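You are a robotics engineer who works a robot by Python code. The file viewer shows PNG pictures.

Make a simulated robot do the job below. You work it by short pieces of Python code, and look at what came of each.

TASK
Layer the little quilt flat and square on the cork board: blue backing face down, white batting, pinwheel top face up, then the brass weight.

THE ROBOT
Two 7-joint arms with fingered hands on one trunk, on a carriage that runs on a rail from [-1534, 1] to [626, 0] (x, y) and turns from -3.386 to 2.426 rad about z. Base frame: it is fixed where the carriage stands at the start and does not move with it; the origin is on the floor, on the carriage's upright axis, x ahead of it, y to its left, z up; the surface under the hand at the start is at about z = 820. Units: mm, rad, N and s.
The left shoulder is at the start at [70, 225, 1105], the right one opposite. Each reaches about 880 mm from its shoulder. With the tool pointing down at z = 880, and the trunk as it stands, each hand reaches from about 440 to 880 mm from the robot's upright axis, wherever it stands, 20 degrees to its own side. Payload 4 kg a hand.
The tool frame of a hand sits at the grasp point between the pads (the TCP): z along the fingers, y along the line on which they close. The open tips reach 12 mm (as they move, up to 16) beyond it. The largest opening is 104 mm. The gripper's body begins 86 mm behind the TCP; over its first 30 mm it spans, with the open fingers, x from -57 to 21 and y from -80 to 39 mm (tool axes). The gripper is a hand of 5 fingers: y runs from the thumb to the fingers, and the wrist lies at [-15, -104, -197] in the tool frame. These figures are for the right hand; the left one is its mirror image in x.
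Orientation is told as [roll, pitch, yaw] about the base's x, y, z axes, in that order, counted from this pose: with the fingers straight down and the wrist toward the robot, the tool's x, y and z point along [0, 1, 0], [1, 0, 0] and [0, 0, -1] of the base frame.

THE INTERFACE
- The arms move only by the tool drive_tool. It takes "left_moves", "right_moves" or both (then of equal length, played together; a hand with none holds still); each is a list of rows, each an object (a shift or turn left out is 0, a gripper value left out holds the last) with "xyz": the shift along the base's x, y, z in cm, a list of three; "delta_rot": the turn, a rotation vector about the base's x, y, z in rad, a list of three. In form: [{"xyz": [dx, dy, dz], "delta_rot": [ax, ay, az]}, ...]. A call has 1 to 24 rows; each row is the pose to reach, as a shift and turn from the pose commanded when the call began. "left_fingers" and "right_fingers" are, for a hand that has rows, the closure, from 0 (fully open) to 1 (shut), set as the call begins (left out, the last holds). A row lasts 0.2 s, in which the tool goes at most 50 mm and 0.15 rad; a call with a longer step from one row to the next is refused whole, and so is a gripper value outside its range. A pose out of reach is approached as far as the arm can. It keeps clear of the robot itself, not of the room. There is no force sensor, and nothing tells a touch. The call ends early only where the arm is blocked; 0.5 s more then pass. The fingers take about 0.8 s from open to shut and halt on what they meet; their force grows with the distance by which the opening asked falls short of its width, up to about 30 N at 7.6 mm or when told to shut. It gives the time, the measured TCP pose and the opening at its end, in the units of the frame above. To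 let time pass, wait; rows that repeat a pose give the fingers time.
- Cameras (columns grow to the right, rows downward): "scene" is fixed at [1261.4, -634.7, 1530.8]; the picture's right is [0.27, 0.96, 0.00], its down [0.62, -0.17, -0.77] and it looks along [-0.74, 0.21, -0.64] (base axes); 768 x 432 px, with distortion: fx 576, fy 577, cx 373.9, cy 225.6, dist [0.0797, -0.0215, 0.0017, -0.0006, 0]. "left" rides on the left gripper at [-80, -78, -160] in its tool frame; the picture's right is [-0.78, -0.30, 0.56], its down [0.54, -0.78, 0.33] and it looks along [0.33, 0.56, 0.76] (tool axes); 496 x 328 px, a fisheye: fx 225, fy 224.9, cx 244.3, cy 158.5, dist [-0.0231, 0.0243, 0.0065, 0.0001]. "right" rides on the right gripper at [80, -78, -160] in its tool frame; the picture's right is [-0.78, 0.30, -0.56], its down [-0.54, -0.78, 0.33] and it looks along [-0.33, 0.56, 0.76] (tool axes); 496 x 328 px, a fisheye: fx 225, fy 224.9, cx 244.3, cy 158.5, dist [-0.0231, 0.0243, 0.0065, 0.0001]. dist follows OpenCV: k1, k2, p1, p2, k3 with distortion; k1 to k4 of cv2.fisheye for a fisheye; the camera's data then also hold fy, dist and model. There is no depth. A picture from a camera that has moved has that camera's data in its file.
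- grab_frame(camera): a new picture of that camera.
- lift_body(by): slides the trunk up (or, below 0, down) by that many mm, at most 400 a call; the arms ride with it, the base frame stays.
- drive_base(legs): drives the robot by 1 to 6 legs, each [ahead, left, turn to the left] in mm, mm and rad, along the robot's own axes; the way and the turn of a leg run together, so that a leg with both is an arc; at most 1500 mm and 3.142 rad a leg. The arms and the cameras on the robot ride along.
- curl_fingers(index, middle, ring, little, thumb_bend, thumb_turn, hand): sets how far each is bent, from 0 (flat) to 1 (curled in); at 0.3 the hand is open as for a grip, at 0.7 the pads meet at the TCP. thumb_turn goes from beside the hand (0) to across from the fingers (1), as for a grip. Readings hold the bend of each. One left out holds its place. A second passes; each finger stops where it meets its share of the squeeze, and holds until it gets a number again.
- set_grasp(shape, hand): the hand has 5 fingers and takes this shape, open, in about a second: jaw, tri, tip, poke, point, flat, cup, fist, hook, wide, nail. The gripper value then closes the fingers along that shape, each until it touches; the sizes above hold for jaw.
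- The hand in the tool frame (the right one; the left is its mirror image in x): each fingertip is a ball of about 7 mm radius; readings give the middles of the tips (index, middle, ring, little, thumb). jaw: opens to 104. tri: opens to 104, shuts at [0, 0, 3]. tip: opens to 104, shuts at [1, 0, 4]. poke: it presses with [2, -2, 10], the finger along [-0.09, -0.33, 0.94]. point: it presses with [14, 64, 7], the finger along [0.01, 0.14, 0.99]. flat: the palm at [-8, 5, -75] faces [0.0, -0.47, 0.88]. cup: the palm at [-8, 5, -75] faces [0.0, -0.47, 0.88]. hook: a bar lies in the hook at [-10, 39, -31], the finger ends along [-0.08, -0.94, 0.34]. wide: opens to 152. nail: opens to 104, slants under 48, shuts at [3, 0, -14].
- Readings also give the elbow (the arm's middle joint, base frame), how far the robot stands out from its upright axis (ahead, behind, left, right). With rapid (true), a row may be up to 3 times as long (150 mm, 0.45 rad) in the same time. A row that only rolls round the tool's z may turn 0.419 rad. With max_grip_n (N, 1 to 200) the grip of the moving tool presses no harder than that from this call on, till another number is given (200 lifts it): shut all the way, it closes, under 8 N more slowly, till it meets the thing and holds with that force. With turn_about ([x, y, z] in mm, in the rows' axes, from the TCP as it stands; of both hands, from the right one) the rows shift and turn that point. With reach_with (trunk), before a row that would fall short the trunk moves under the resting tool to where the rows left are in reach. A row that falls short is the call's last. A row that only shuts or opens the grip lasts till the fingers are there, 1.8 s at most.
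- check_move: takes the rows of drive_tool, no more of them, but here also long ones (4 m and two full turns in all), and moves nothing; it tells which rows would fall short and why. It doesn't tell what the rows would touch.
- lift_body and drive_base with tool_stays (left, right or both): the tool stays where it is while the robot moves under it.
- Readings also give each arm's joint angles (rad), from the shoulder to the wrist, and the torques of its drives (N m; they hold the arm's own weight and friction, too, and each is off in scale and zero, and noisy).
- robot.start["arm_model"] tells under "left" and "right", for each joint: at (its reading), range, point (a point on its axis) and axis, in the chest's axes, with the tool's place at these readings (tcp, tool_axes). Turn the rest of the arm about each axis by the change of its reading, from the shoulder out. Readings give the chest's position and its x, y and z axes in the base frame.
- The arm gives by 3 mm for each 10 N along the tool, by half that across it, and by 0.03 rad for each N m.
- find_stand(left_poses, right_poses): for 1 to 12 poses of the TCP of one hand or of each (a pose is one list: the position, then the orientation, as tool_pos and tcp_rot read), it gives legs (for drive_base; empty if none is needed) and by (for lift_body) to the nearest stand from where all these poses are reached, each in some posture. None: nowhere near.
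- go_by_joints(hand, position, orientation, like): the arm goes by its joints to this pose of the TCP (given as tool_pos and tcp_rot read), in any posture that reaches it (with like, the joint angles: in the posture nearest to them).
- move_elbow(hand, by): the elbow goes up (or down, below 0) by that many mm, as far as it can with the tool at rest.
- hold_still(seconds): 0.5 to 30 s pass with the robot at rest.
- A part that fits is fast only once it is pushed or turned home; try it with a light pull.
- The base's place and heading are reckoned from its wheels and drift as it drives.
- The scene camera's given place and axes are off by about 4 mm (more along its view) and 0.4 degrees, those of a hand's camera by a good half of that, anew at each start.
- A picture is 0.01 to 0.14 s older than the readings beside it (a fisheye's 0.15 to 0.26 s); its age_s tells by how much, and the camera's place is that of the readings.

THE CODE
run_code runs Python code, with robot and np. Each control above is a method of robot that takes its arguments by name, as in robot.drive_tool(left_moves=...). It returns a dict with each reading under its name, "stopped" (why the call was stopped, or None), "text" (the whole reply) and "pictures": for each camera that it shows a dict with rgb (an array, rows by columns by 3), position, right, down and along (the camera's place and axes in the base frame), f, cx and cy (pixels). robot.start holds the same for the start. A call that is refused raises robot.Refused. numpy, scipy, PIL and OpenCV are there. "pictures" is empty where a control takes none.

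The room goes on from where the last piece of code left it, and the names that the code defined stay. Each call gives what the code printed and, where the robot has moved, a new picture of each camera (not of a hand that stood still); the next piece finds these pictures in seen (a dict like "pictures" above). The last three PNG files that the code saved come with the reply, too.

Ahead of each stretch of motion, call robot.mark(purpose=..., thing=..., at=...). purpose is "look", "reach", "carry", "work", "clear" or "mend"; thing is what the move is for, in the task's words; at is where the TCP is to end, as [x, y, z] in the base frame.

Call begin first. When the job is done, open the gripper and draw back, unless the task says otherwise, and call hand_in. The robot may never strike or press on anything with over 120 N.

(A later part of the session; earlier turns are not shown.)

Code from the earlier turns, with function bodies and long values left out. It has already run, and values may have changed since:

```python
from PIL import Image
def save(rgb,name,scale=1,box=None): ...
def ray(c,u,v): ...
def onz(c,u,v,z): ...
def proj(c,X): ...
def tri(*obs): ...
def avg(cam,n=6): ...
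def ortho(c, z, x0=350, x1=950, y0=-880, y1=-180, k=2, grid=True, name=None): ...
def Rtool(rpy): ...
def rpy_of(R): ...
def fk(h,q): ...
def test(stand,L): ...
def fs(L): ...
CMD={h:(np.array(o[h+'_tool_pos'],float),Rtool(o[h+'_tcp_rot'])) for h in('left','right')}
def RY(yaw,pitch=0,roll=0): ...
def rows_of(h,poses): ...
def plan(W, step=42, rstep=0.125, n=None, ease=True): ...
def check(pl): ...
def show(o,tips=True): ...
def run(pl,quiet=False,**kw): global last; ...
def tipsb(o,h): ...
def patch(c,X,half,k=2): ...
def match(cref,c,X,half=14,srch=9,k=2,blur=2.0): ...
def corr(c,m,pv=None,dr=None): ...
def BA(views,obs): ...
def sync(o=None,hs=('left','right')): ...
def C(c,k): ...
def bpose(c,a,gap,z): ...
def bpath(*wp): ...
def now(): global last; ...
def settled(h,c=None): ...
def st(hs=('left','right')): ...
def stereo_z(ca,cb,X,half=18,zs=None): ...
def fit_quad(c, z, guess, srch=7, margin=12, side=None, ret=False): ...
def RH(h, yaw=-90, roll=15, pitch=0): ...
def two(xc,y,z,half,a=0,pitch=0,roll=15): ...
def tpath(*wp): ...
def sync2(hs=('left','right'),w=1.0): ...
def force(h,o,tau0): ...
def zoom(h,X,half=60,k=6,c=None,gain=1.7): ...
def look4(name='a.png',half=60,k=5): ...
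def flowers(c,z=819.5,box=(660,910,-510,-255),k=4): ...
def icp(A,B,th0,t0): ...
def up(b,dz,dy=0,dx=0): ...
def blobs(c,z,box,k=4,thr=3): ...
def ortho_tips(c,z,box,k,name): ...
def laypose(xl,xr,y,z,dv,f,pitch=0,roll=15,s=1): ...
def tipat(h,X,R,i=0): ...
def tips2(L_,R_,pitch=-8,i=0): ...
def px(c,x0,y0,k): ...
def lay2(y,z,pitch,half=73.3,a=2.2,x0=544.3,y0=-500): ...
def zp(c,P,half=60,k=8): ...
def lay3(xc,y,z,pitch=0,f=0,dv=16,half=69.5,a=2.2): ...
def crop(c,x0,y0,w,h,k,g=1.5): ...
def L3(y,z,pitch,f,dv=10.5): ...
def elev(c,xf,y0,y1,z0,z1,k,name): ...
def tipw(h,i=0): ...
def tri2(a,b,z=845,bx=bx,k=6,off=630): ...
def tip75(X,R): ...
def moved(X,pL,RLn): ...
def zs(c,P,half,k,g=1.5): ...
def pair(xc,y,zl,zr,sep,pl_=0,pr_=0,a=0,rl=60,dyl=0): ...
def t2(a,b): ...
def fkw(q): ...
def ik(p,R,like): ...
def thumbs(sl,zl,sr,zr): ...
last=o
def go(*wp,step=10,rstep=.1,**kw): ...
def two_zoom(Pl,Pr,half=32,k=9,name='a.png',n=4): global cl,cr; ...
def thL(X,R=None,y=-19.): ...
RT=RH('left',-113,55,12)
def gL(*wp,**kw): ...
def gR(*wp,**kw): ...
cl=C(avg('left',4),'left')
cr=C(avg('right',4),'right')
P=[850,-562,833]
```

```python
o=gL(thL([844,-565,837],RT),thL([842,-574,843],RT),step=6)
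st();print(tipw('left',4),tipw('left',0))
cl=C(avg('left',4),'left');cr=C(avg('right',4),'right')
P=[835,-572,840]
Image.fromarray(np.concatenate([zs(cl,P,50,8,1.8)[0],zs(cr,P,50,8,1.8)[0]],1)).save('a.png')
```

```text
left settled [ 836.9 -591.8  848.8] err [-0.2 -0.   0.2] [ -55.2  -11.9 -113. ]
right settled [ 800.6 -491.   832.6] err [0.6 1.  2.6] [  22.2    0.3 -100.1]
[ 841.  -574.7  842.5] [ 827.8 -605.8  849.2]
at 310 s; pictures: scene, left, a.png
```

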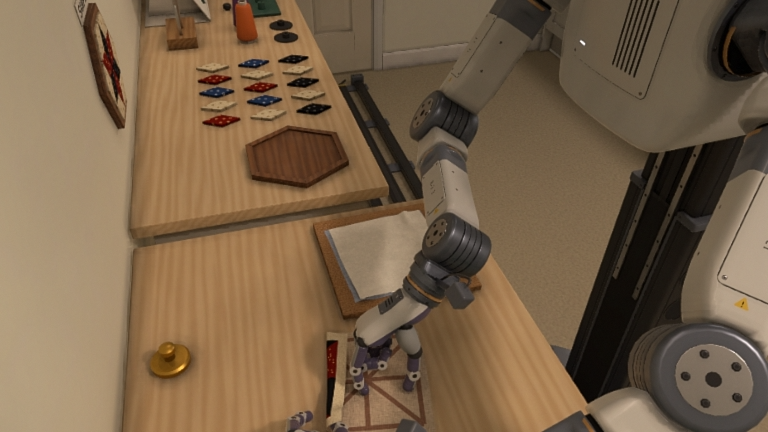

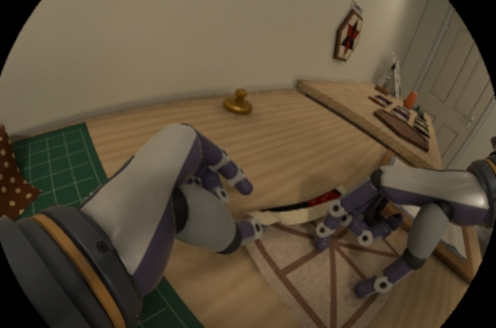

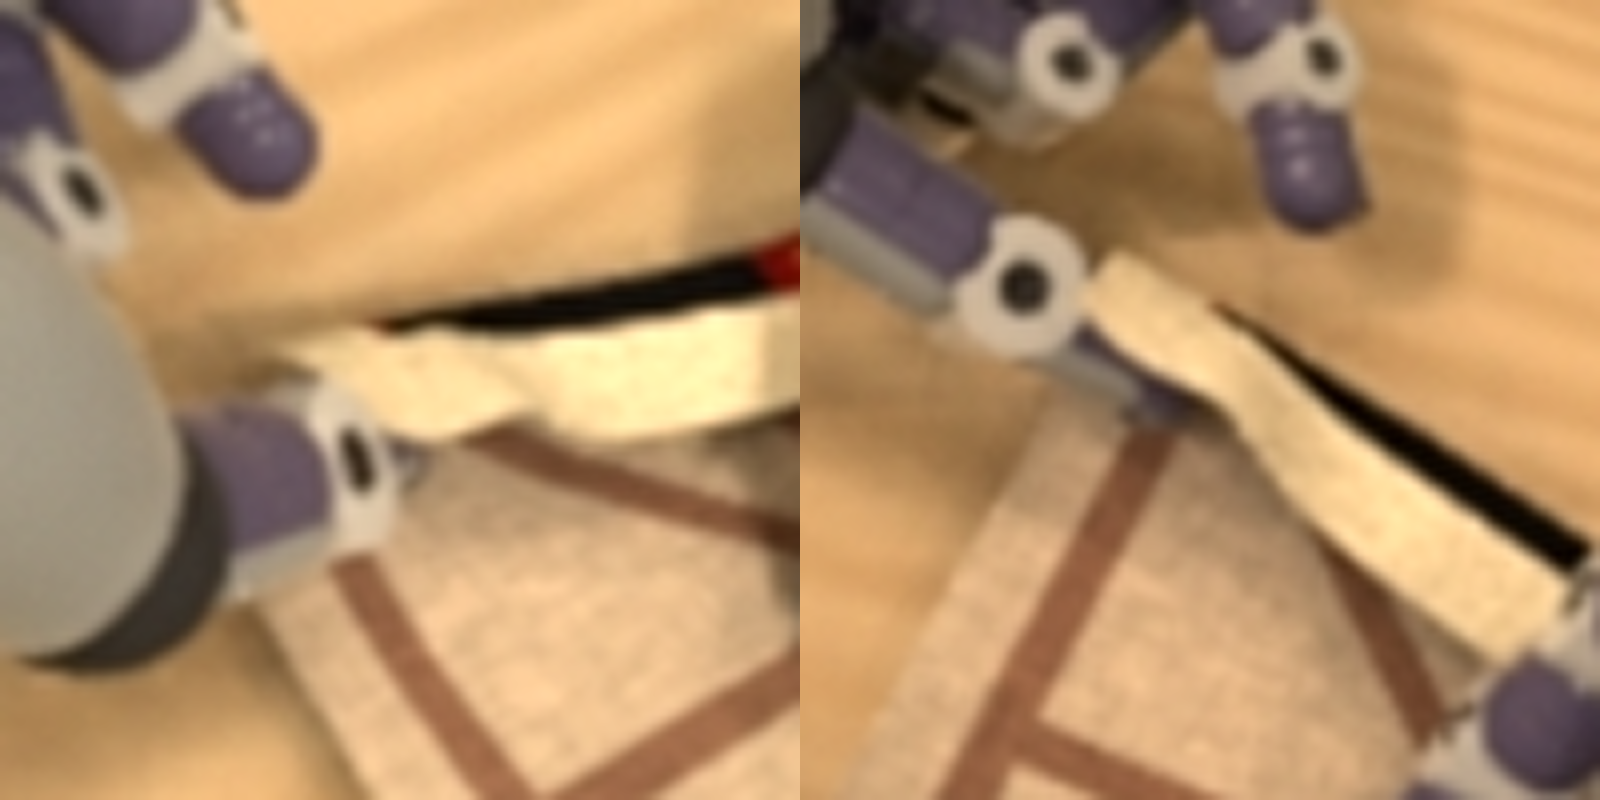

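```python
o=gL(thL([842.5,-571.5,842],RT,y=-12),step=4,left_fingers=.9,max_grip_n=7)
o=gL(thL([842.5,-572,842],RT,y=-7.3),step=3,left_fingers=1.,max_grip_n=7)
last=robot.hold_still(seconds=.6)
st();print(tipw('left',4),tipw('left',0),last['left_gripper_width'])
cl=C(avg('left',4),'left');cr=C(avg('right',4),'right')
P=[835,-572,840]
Image.fromarray(np.concatenate([zs(cl,P,50,8,1.8)[0],zs(cr,P,50,8,1.8)[0]],1)).save('a.png')
```

```text
left settled [ 842.6 -579.9  846.1] err [ 0.5 -0.7  0.9] [ -55.2  -11.9 -112.9]
right settled [ 800.6 -490.6  833. ] err [0.6 1.4 3. ] [  22.2    0.2 -100.1]
[ 841.3 -575.   842. ] [ 835.7 -583.9  845.1] 0.0
at 313 s; pictures: scene, left, a.png
```

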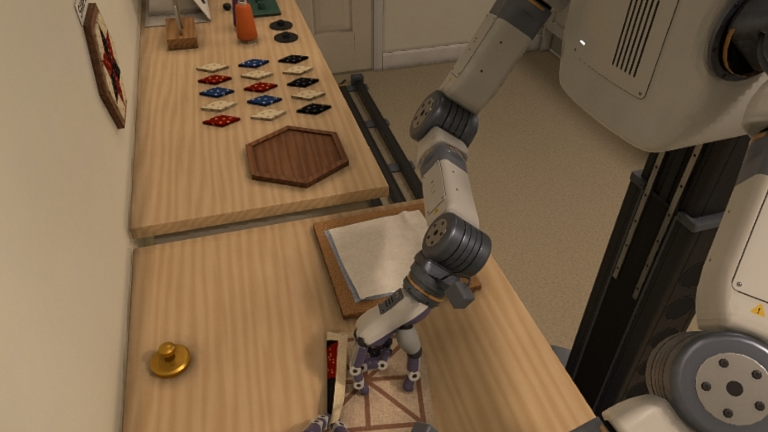

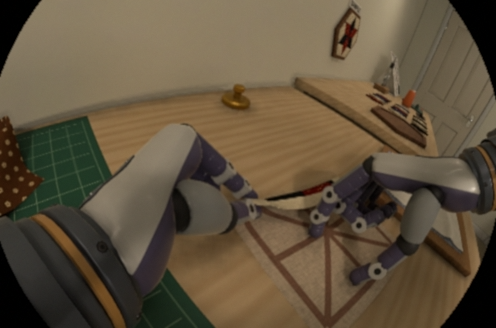

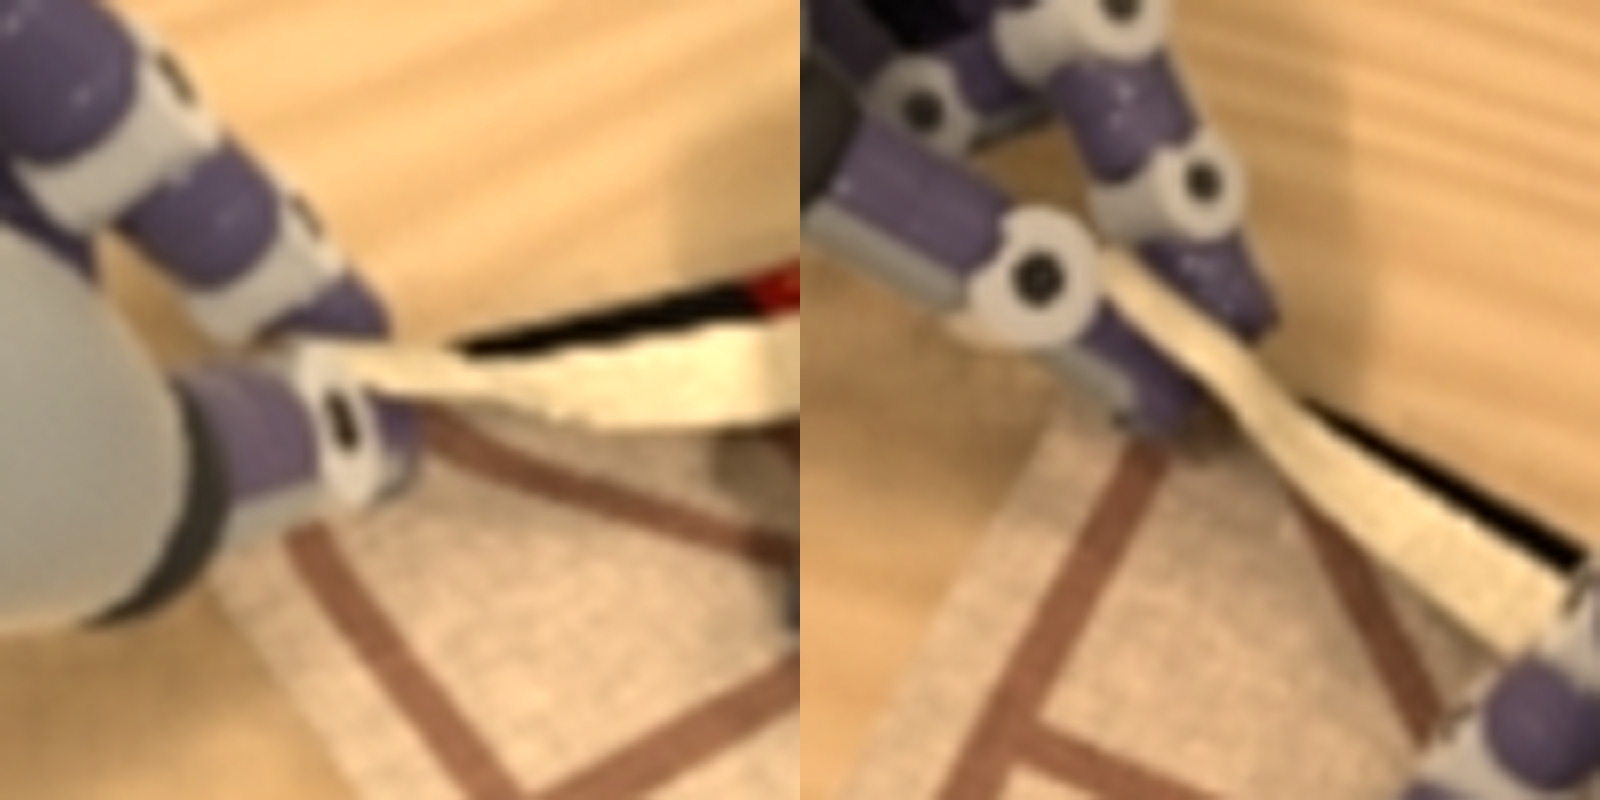

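```python
p,R=CMD['left']
o=gL((p+np.array([-1,-8,9.]),R),step=5)
st();print(tipw('left',4),tipw('left',0),last['left_gripper_width'])
cs=C(avg('scene',6),'scene');cl=C(avg('left',4),'left');cr=C(avg('right',4),'right')
P=[785,-555,832]
a,fl=zs(cl,P,60,6,1.8);b,fr=zs(cr,P,60,6,1.8);c,fs=zs(cs,P,60,6,1.8)
Image.fromarray(np.concatenate([a,b,c],1)).save('a.png')
```

```text
left settled [ 841.  -586.4  853.5] err [-0.1  0.8 -0.7] [ -55.2  -11.9 -112.9]
right settled [ 800.5 -490.7  832.8] err [0.5 1.3 2.8] [  22.2    0.3 -100. ]
[ 839.5 -581.2  850.6] [ 834.  -591.2  853.7] 0.0
at 316 s; pictures: scene, left
```

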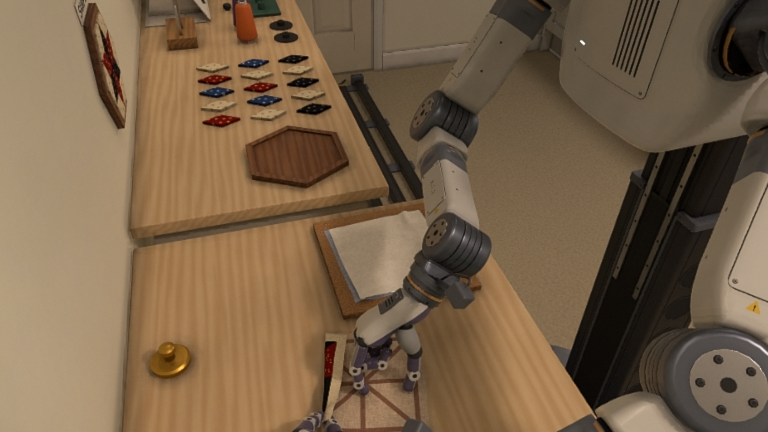

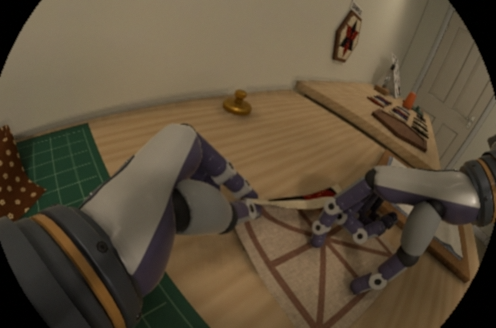

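```python
Image.fromarray(np.concatenate([a,b],1)).save('a.png');Image.fromarray(c).save('b.png')
```

```text
at 316 s; pictures: a.png, b.png
```

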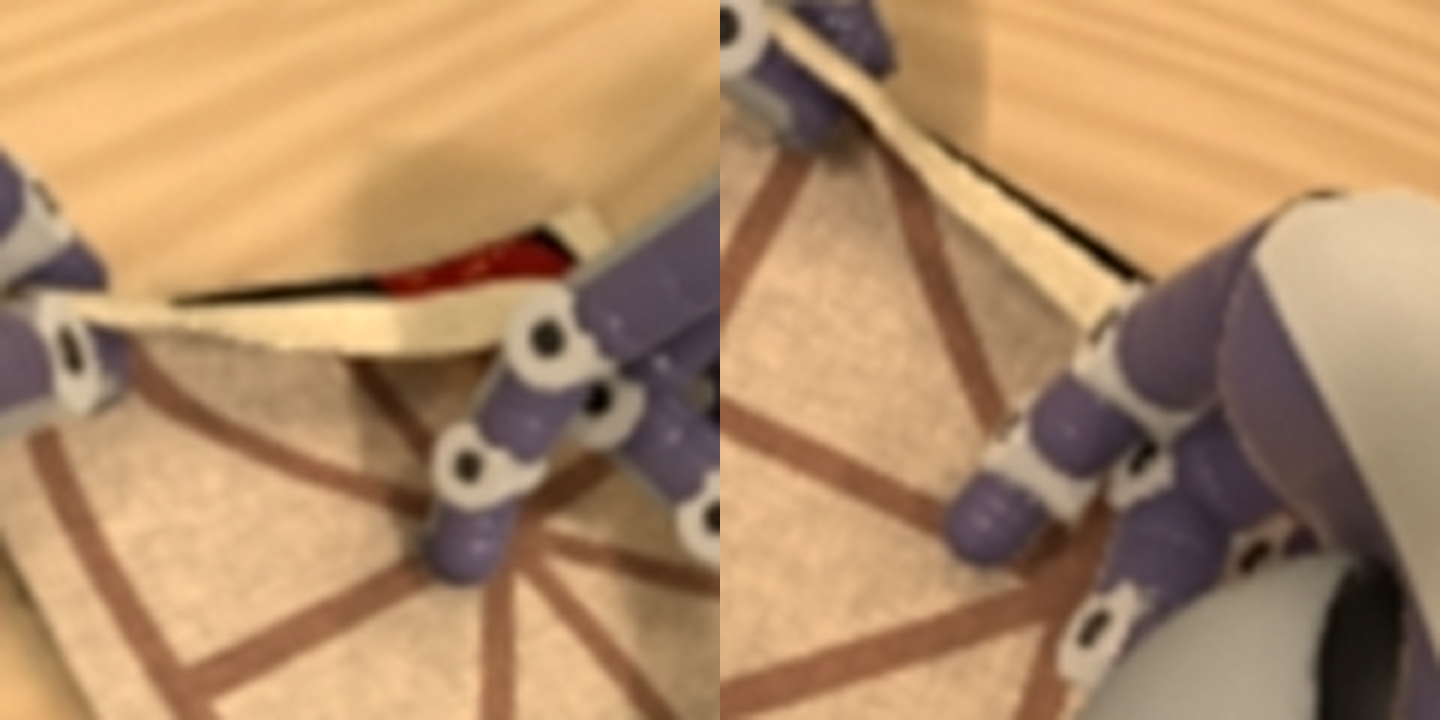

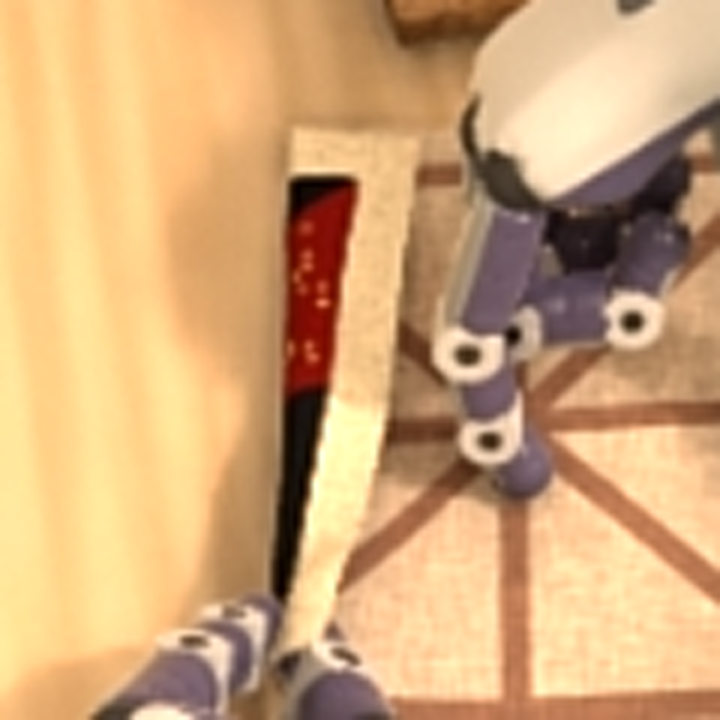

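```python
print('rb',tri(fl(385,295),fs(328,390)))
print('fold right end',tri(fl(590,205),fs(294,127)))
print('black corner',tri(fl(545,228),fs(291,178)))
def curve_tri(fa,A,fb,B):
    B=np.array(B,float);t=np.linspace(0,len(B)-1,200);Bi=np.stack([np.interp(t,np.arange(len(B)),B[:,k]) for k in(0,1)],1)
    for q in A:
        r=[tri(fa(*q),fb(*b)) for b in Bi];e=[sum(x[1]) for x in r];i=int(np.argmin(e));print(q,r[i],Bi[i].round())
curve_tri(fs,[(330,620),(350,550),(375,470),(388,420),(395,350),(403,280)],fl,[(80,322),(130,330),(200,340),(260,349),(330,354),(400,357),(450,354),(495,345)])
curve_tri(fs,[(330,620),(350,550),(375,470),(388,420)],fr,[(50,40),(130,110),(190,175),(260,235),(320,290),(375,335)])
for q in [(420,132),(294,127),(415,180)]:
    for z in(822,830):
        o_,d=ray(*fs(*q));print(q,(o_+d*(z-o_[2])/d[2]).round(1))
```

```text
rb (array([ 772.1, -561.4,  837.3]), [0.1, 0.1])
fold right end (array([ 680.7, -550.1,  823.4]), [1.2, 1.2])
black corner (array([ 693.2, -554.2,  818.7]), [0.7, 0.7])
(330, 620) (array([ 846.4, -575.9,  862.6]), [0.0, 0.0]) [101. 325.]
(350, 550) (array([ 825.8, -567.3,  854. ]), [0.1, 0.1]) [217. 343.]
(375, 470) (array([ 802.1, -556.5,  845.9]), [0.1, 0.1]) [336. 354.]
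(388, 420) (array([ 786.4, -549.9,  840.8]), [0.0, 0.0]) [402. 357.]
(395, 350) (array([ 762.7, -543. ,  833.4]), [0.1, 0.1]) [474. 349.]
(403, 280) (array([ 737.6, -538.8,  821.1]), [4.7, 4.7]) [495. 345.]
(330, 620) (array([ 848.8, -576.4,  866.9]), [0.3, 0.3]) [50. 40.]
(350, 550) (array([ 830.4, -567.9,  861.4]), [0.0, 0.0]) [145. 127.]
(375, 470) (array([ 807. , -557.3,  853.4]), [0.0, 0.0]) [270. 244.]
(388, 420) (array([ 792. , -550.9,  849.1]), [0.0, 0.0]) [350. 315.]
(420, 132) [ 690.9 -519.9  822. ]
(420, 132) [ 697.3 -521.2  830. ]
(294, 127) [ 680.3 -551.1  822. ]
(294, 127) [ 686.8 -552.1  830. ]
(415, 180) [ 705.6 -524.7  822. ]
(415, 180) [ 711.8 -526.   830. ]
at 316 s; pictures: none, as the robot has not moved
```

```python
RS=RH('right',-100,22,8)
def thR(X,R=None,y=-31.):
    R=RS if R is None else R
    return (np.array(X,float)-R@np.array([-.4,y,3.1]),R)
robot.mark(purpose='mend',thing='pinwheel top',at=thR([795,-555,830])[0].tolist())
o=gR(thR([805,-466,852],RH('right',-100,22,3)),thR([803,-495,866]),thR([800,-528,860]),thR([798,-539,836]),thR([795,-554,830.5]),step=16)
st();print(tipw('right',4),tipw('right',0),last['left_gripper_width'])
cs=C(avg('scene',6),'scene');cl=C(avg('left',4),'left');cr=C(avg('right',4),'right')
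P=[785,-555,832]
a,fl=zs(cl,P,60,6,1.8);b,fr=zs(cr,P,60,6,1.8);c,fs=zs(cs,P,60,6,1.8)
Image.fromarray(np.concatenate([a,b],1)).save('a.png');Image.fromarray(c).save('b.png')
```

```text
left settled [ 840.8 -586.7  853.7] err [-0.3  0.5 -0.5] [ -55.3  -11.9 -112.9]
right settled [ 788.1 -583.3  839.2] err [-0.8  0.4  1.3] [ 22.   -8.  -99.9]
[ 794.4 -553.5  832.6] [ 783.8 -614.7  839.8] 0.0
at 318 s; pictures: scene, right, a.png, b.png
```

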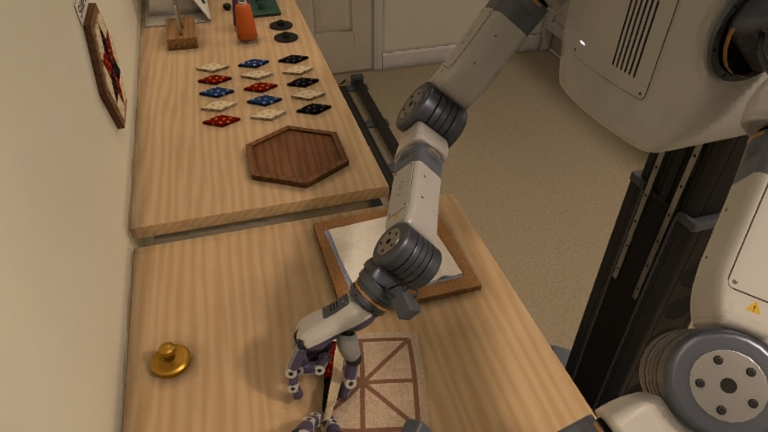

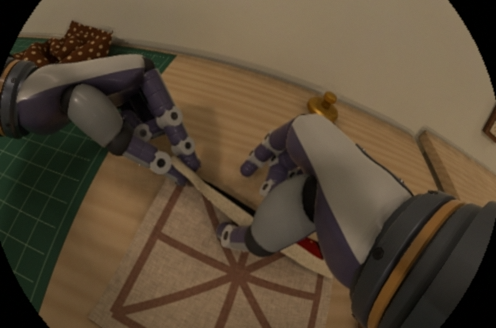

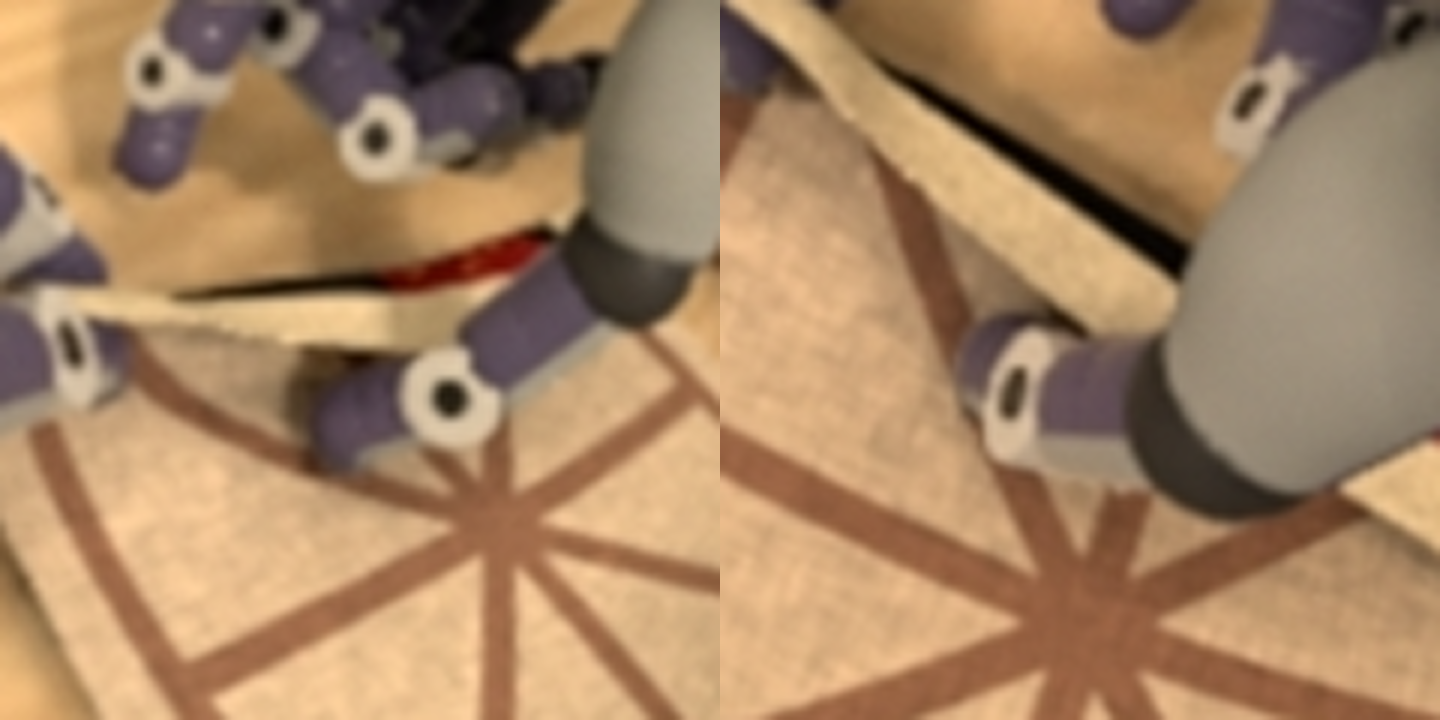

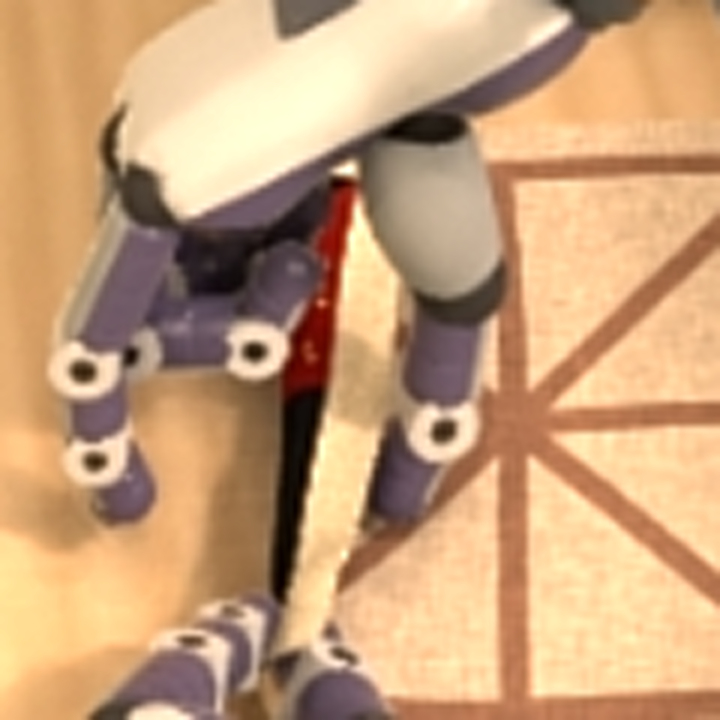

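```python
RS=RH('right',-100,0,18)
o=gR(thR([793,-558,830],RH('right',-100,8,15)),thR([785,-560,829.5]),thR([765,-555.5,829]),step=8)
st();print(tipw('right',4),tipw('right',0),last['left_gripper_width'])
def view3(P=[765,-555,832],half=60,k=6):
    global cs,cl,cr,fl,fr,fs
    cs=C(avg('scene',6),'scene');cl=C(avg('left',4),'left');cr=C(avg('right',4),'right')
    a,fl=zs(cl,P,half,k,1.8);b,fr=zs(cr,P,half,k,1.8);c,fs=zs(cs,P,half,k,1.8)
    Image.fromarray(np.concatenate([a,b],1)).save('a.png');Image.fromarray(c).save('b.png')
view3()
```

```text
left settled [ 840.5 -586.5  853.7] err [-0.6  0.7 -0.6] [ -55.3  -11.9 -112.9]
right settled [ 762.4 -582.8  842.2] err [2.  0.9 0.7] [   0.1  -17.8 -100.4]
[ 768.9 -555.5  830.3] [ 756.4 -613.4  848.2] 0.0
at 322 s; pictures: scene, right, a.png, b.png
```

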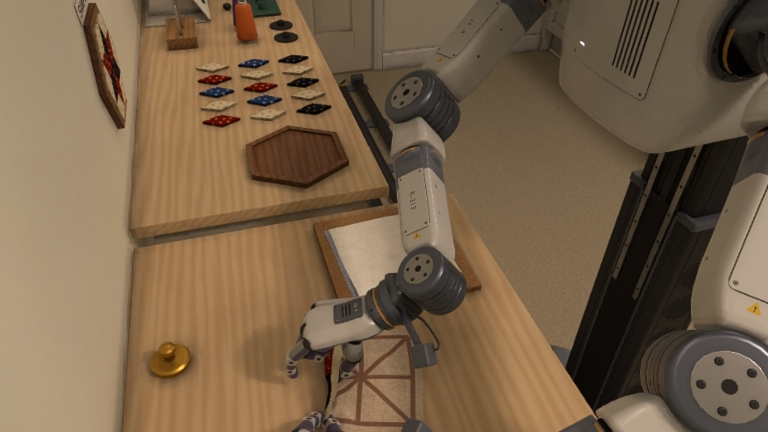

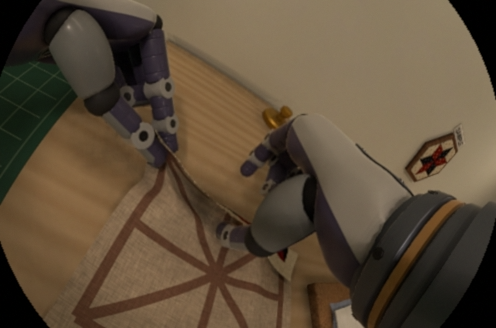

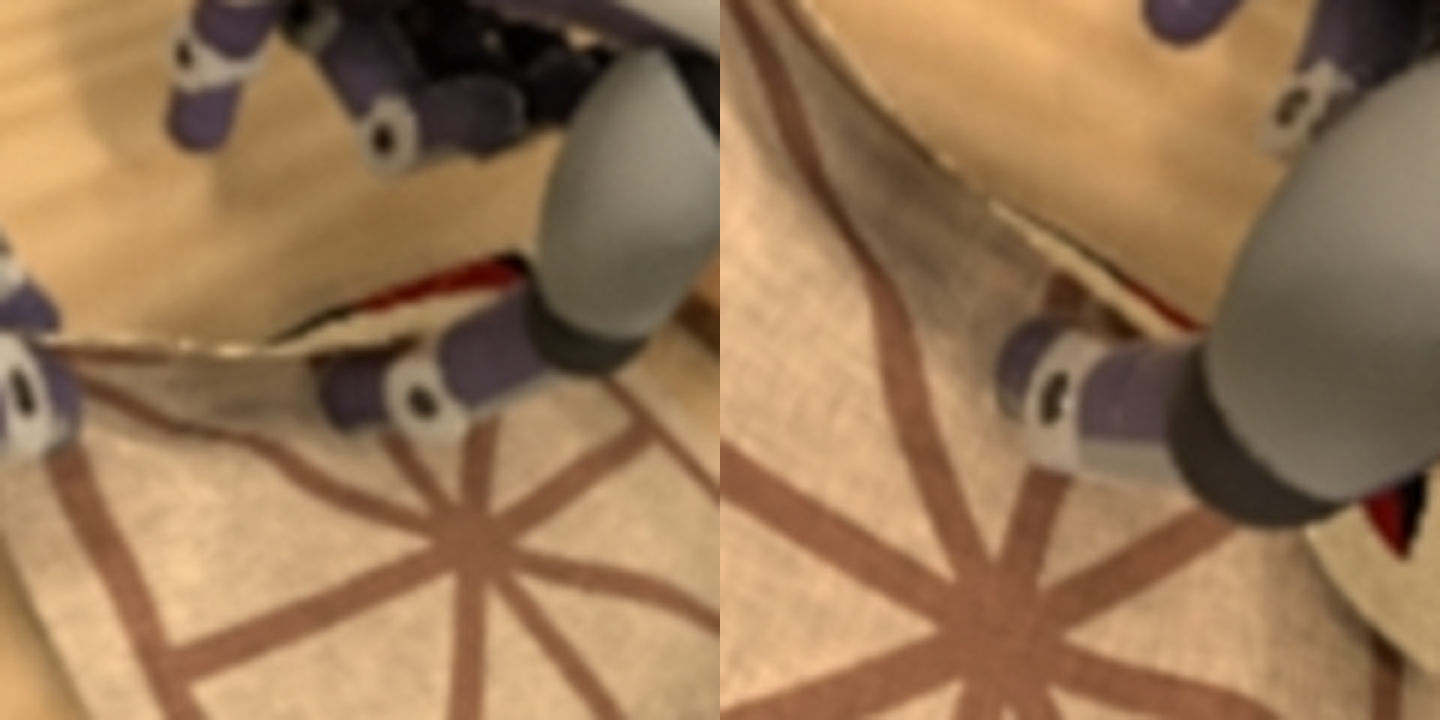

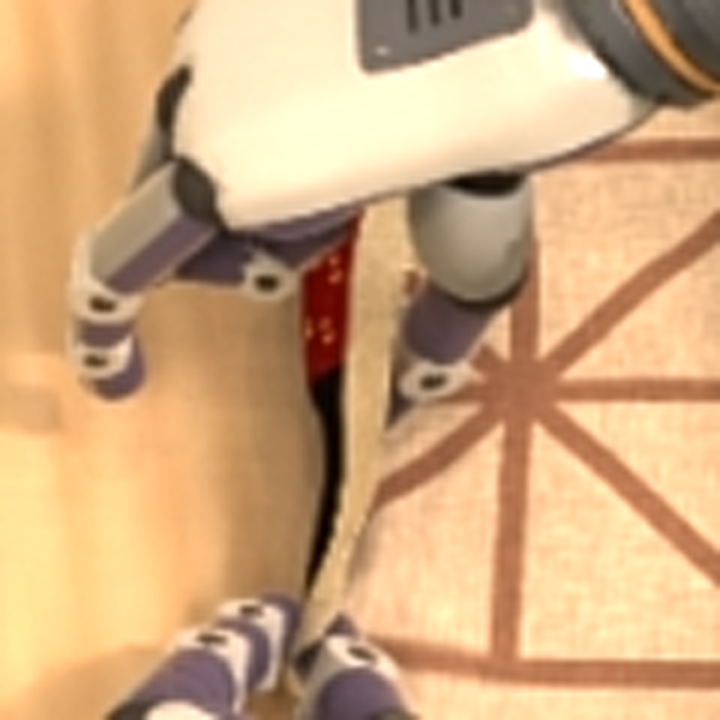

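```python
o=gR(thR([767,-556,833]),thR([755,-555,833]),thR([738,-552,832.5]),step=7)
st();print(tipw('right',4),tipw('right',0),last['left_gripper_width'])
view3([745,-555,832])
Image.fromarray(np.concatenate([zs(cl,tipw('left',4),35,8,1.8)[0],zs(cr,tipw('left',4),35,8,1.8)[0]],1)).save('c.png')
```

```text
left settled [ 840.7 -586.7  853.7] err [-0.4  0.5 -0.5] [ -55.3  -11.9 -112.9]
right settled [ 734.5 -579.6  844.4] err [ 1.1  0.6 -0.6] [   0.   -17.9 -100.4]
[ 739.6 -550.8  832. ] [ 728.3 -610.   850.4] 0.0
at 330 s; pictures: scene, right, a.png, b.png, c.png
```

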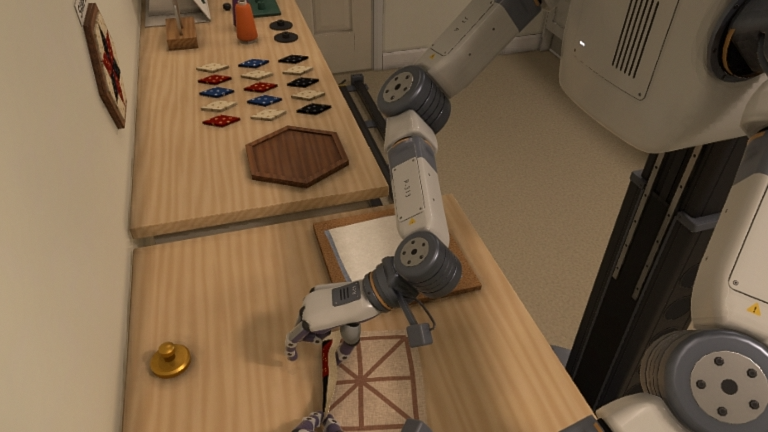

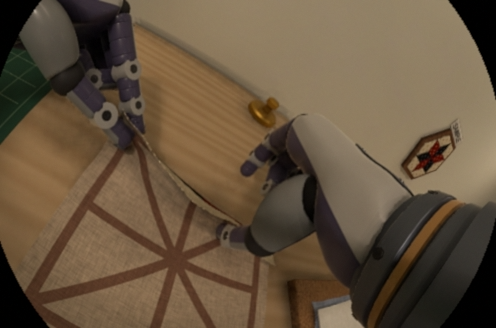

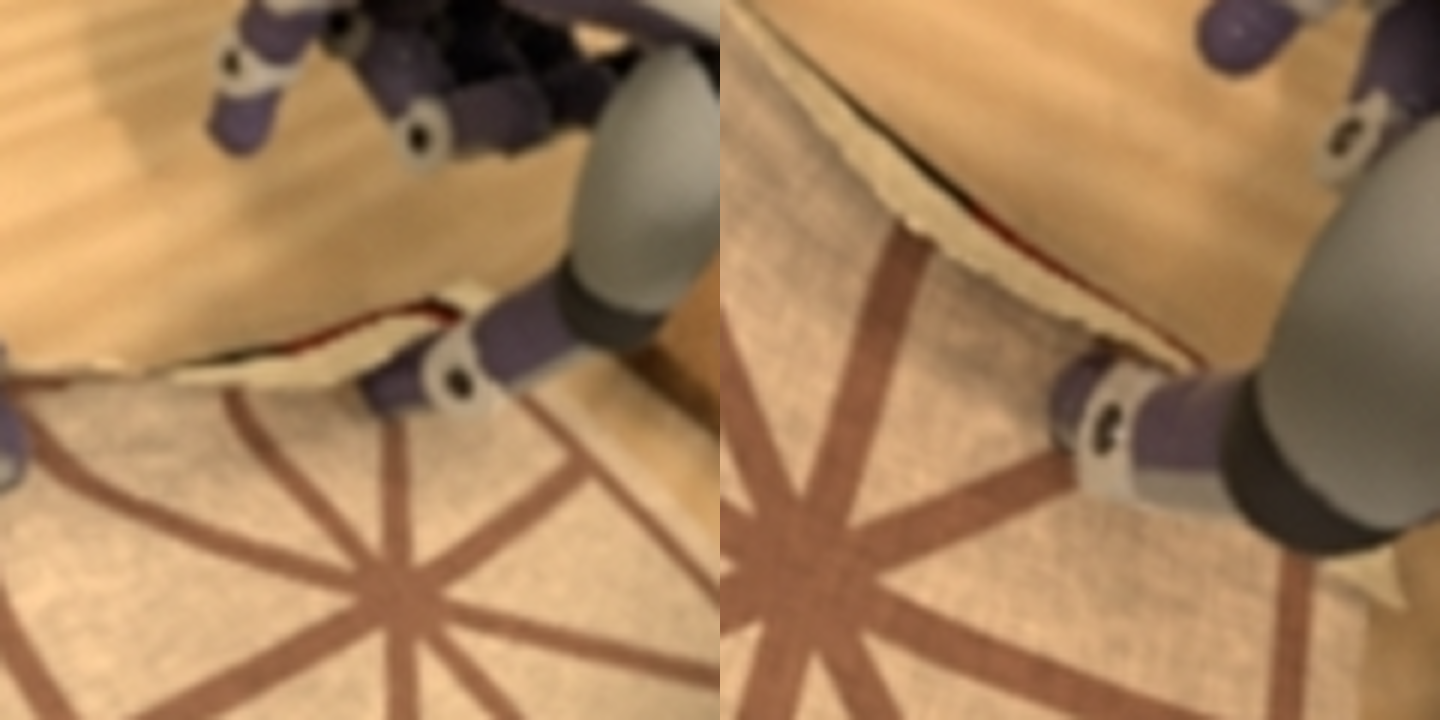

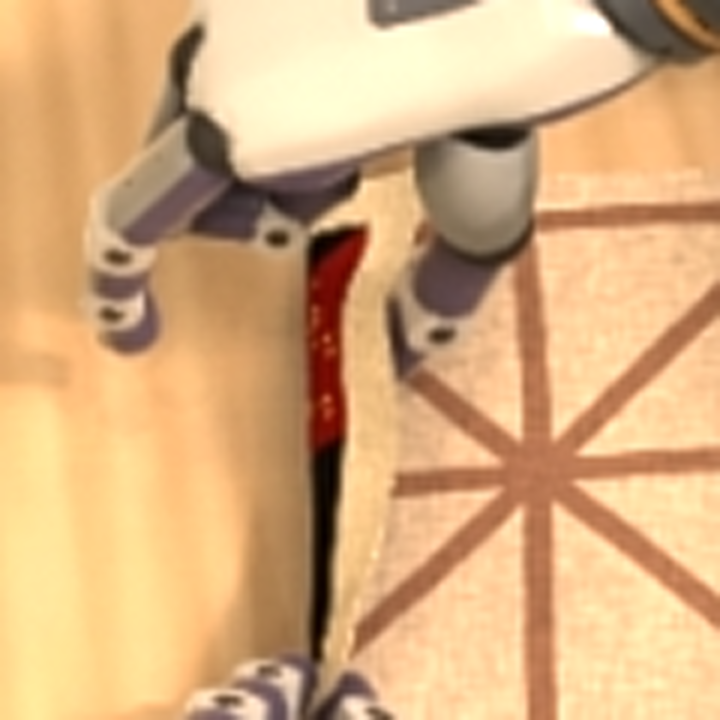

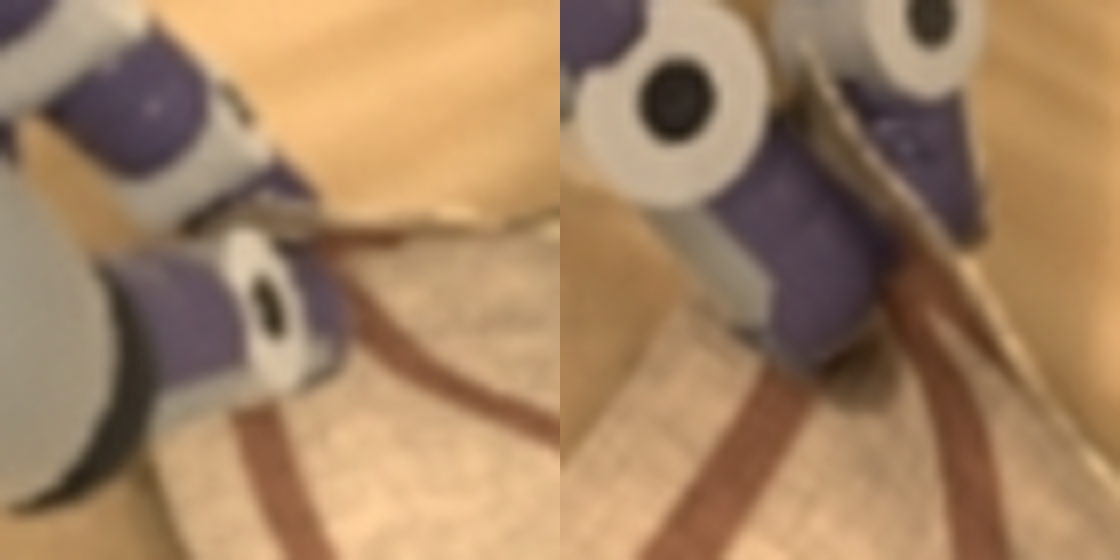

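```python
def onz(f,q,z):
    o_,d=ray(*f(*q));return (o_+d*(z-o_[2])/d[2]).round(1)
for q in [(310,240),(310,350),(312,450),(310,560)]:print('fold',q,onz(fs,q,825))
print('rb',tri(fl(300,353),fs(343,438)),tri(fr(255,218),fs(343,438)))
print('redcorner',tri(fl(462,320),fs(368,226)))
print('fold end',onz(fl,(468,280),826))
curve_tri(fs,[(375,580),(393,490),(395,420),(390,360),(388,300)],fr,[(80,110),(160,195),(210,240),(280,280),(350,320),(400,345),(470,372)])
curve_tri(fs,[(375,580),(393,490),(395,420),(390,360),(388,300)],fl,[(170,380),(230,387),(300,388),(350,380),(390,355),(430,340)])
print('flap corner', onz(fr,(685,603),826),onz(fr,(685,603),832))
print('side edge',onz(fr,(645,620),821),onz(fr,(635,710),821))
```

```text
fold (310, 240) [ 698.1 -559.9  825. ]
fold (310, 350) [ 731.3 -566.7  825. ]
fold (312, 450) [ 760.  -572.1  825. ]
fold (310, 560) [ 789.4 -578.6  825. ]
rb (array([ 767.5, -564.1,  839.7]), [1.9, 1.9]) (array([ 768.4, -565.7,  839.7]), [0.5, 0.5])
redcorner (array([ 700.2, -546.5,  826.5]), [1.8, 1.8])
fold end [ 685.6 -553.9  826. ]
(375, 580) (array([ 799.9, -568.1,  838.1]), [6.5, 6.5]) [ 80. 110.]
(393, 490) (array([ 796., -559.,  854.]), [0.0, 0.0]) [ 99. 131.]
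(395, 420) (array([ 773.6, -553.7,  848.3]), [0.0, 0.0]) [241. 258.]
(390, 360) (array([ 755.9, -551. ,  847.2]), [0.0, 0.0]) [360. 325.]
(388, 300) (array([ 740.6, -547.9,  849.6]), [0.1, 0.1]) [470. 372.]
(375, 580) (array([ 820.2, -567.2,  861.1]), [2.2, 2.2]) [170. 380.]
(393, 490) (array([ 794.9, -558.8,  852.2]), [0.1, 0.1]) [262. 387.]
(395, 420) (array([ 770.3, -553.1,  843.6]), [0.0, 0.0]) [337. 382.]
(390, 360) (array([ 752.5, -550.4,  842.5]), [0.0, 0.0]) [389. 356.]
(388, 300) (array([ 732.3, -547.2,  838. ]), [0.8, 0.8]) [430. 340.]
flap corner [ 680.4 -531.6  826. ] [ 686.8 -529.2  832. ]
side edge [ 684.7 -529.5  821. ] [ 688.3 -514.   821. ]
at 330 s; pictures: none, as the robot has not moved
```

```python
o=gR(thR([728,-553,831.5]),thR([712,-551,831.3]),thR([700,-549,831.3]),step=7)
st();print(tipw('right',4),tipw('right',0),last['left_gripper_width'])
view3([705,-552,835],45,8)
```

```text
left settled [ 840.7 -586.7  853.7] err [-0.4  0.5 -0.5] [ -55.3  -11.9 -112.9]
right settled [ 695.8 -577.3  845.3] err [ 0.3 -0.2  1.5] [   0.1  -18.  -100.4]
[ 700.9 -548.5  832.9] [ 689.8 -607.8  851.3] 0.0
at 337 s; pictures: scene, right, a.png, b.png
```

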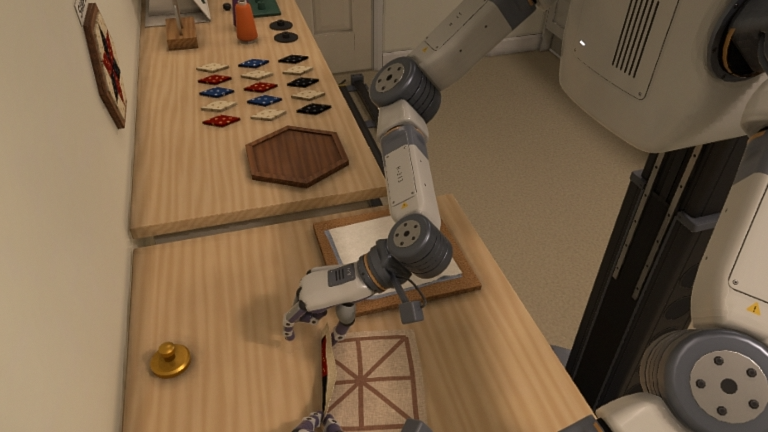

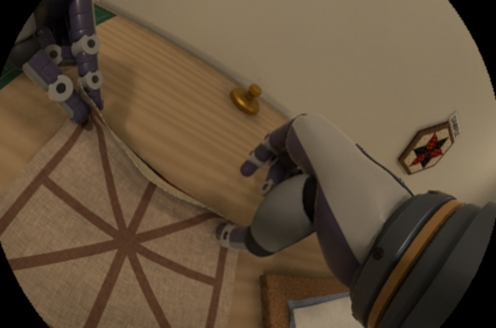

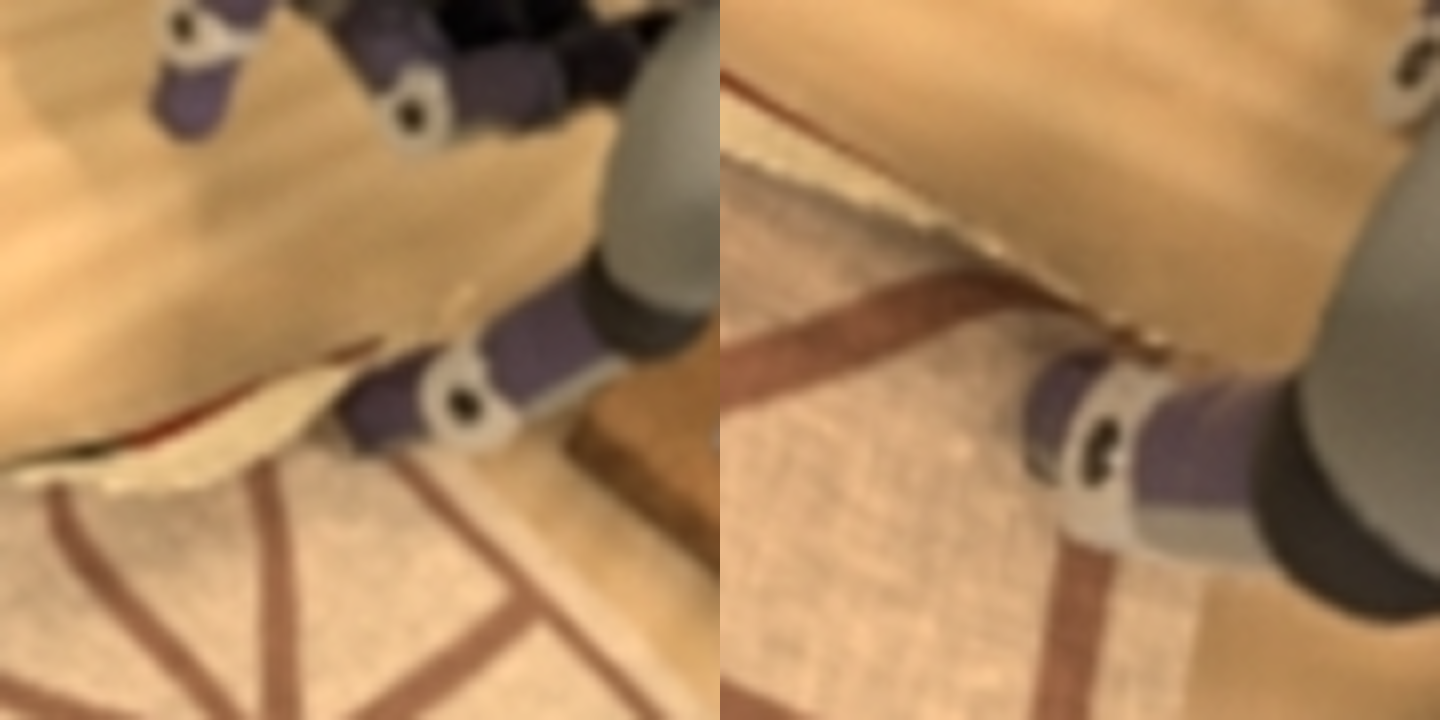

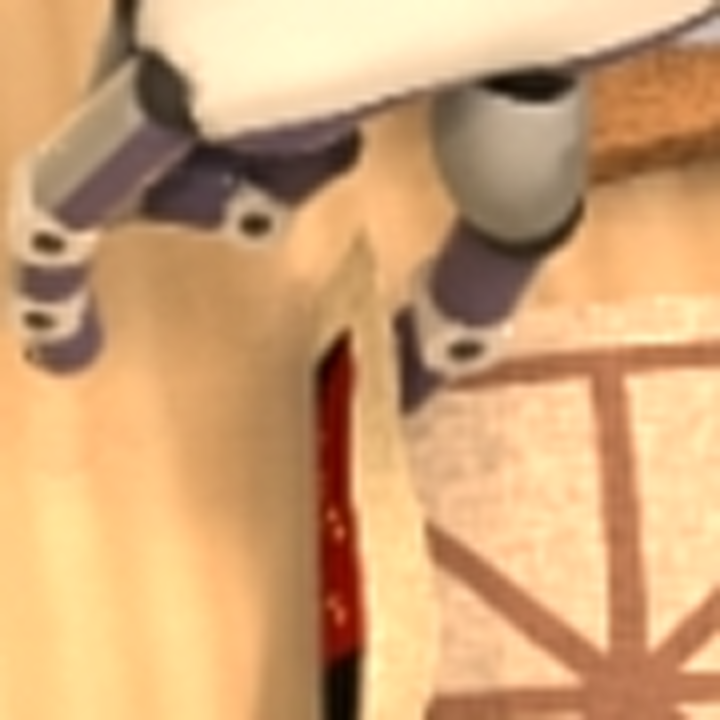

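```python
print('corner',tri(fl(468,290),fs(362,230)))
print('inner corner',tri(fl(385,340),fs(350,330)))
curve_tri(fs,[(385,290),(392,350),(405,440),(425,520),(437,600)],fr,[(0,155),(80,185),(200,225),(300,270),(400,320),(470,350),(560,390)])
print(onz(fs,(315,370),825),onz(fs,(315,320),825), onz(fr,(485,600),821))
print(tri(fs(418,385),fr(345,420)),tipw('right',4))
```

```text
corner (array([ 678.8, -547.6,  844.1]), [0.2, 0.2])
inner corner (array([ 694.4, -553.5,  834.9]), [0.3, 0.3])
(385, 290) (array([ 700.3, -547.4,  851.1]), [0.0, 0.0]) [503. 365.]
(392, 350) (array([ 714.2, -549.1,  850.8]), [0.0, 0.0]) [380. 310.]
(405, 440) (array([ 735. , -551.2,  850.8]), [0.0, 0.0]) [184. 220.]
(425, 520) (array([ 752.3, -551.4,  849.7]), [0.0, 0.0]) [  2. 156.]
(437, 600) (array([ 755. , -553.7,  839.4]), [6.3, 6.3]) [  0. 155.]
[ 694.2 -561.2  825. ] [ 682.4 -558.7  825. ] [ 680.1 -536.   821. ]
(array([ 709.8, -544.4,  835.8]), [1.4, 1.4]) [ 700.8 -548.6  832.9]
at 340 s; pictures: none, as the robot has not moved
```

```python
RS=RH('right',-100,6,14)
o=gR(thR([699,-548.5,833],RH('right',-100,2,17),y=-23),step=5,right_fingers=.7,max_grip_n=7)
o=gR(thR([699,-549,833.5],RH('right',-100,4,15),y=-15),step=5,right_fingers=.85,max_grip_n=7)
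o=gR(thR([699,-550,834],RS,y=-6.5),step=4,right_fingers=1.,max_grip_n=7)
last=robot.hold_still(seconds=.6)
st();print(tipw('right',4),tipw('right',0),last['right_gripper_width'],last['right_fingertips'])
view3([700,-552,838],40,9)
```

```text
left settled [ 840.8 -586.7  853.7] err [-0.3  0.5 -0.5] [ -55.3  -11.9 -112.9]
right settled [ 700.8 -557.   838.5] err [ 2.7 -1.6 -0.1] [   6.1  -13.9 -100.1]
[ 701.8 -549.9  834.3] [ 701.7 -563.1  835.4] 0.0 [[1.6, 4.9, 4.6], [-9.2, -3.9, -49.9], [-25.5, -7.1, -59.3], [-35.9, -8.2, -64.2], [-0.5, -8.0, 2.4]]
at 349 s; pictures: scene, right, a.png, b.png
```

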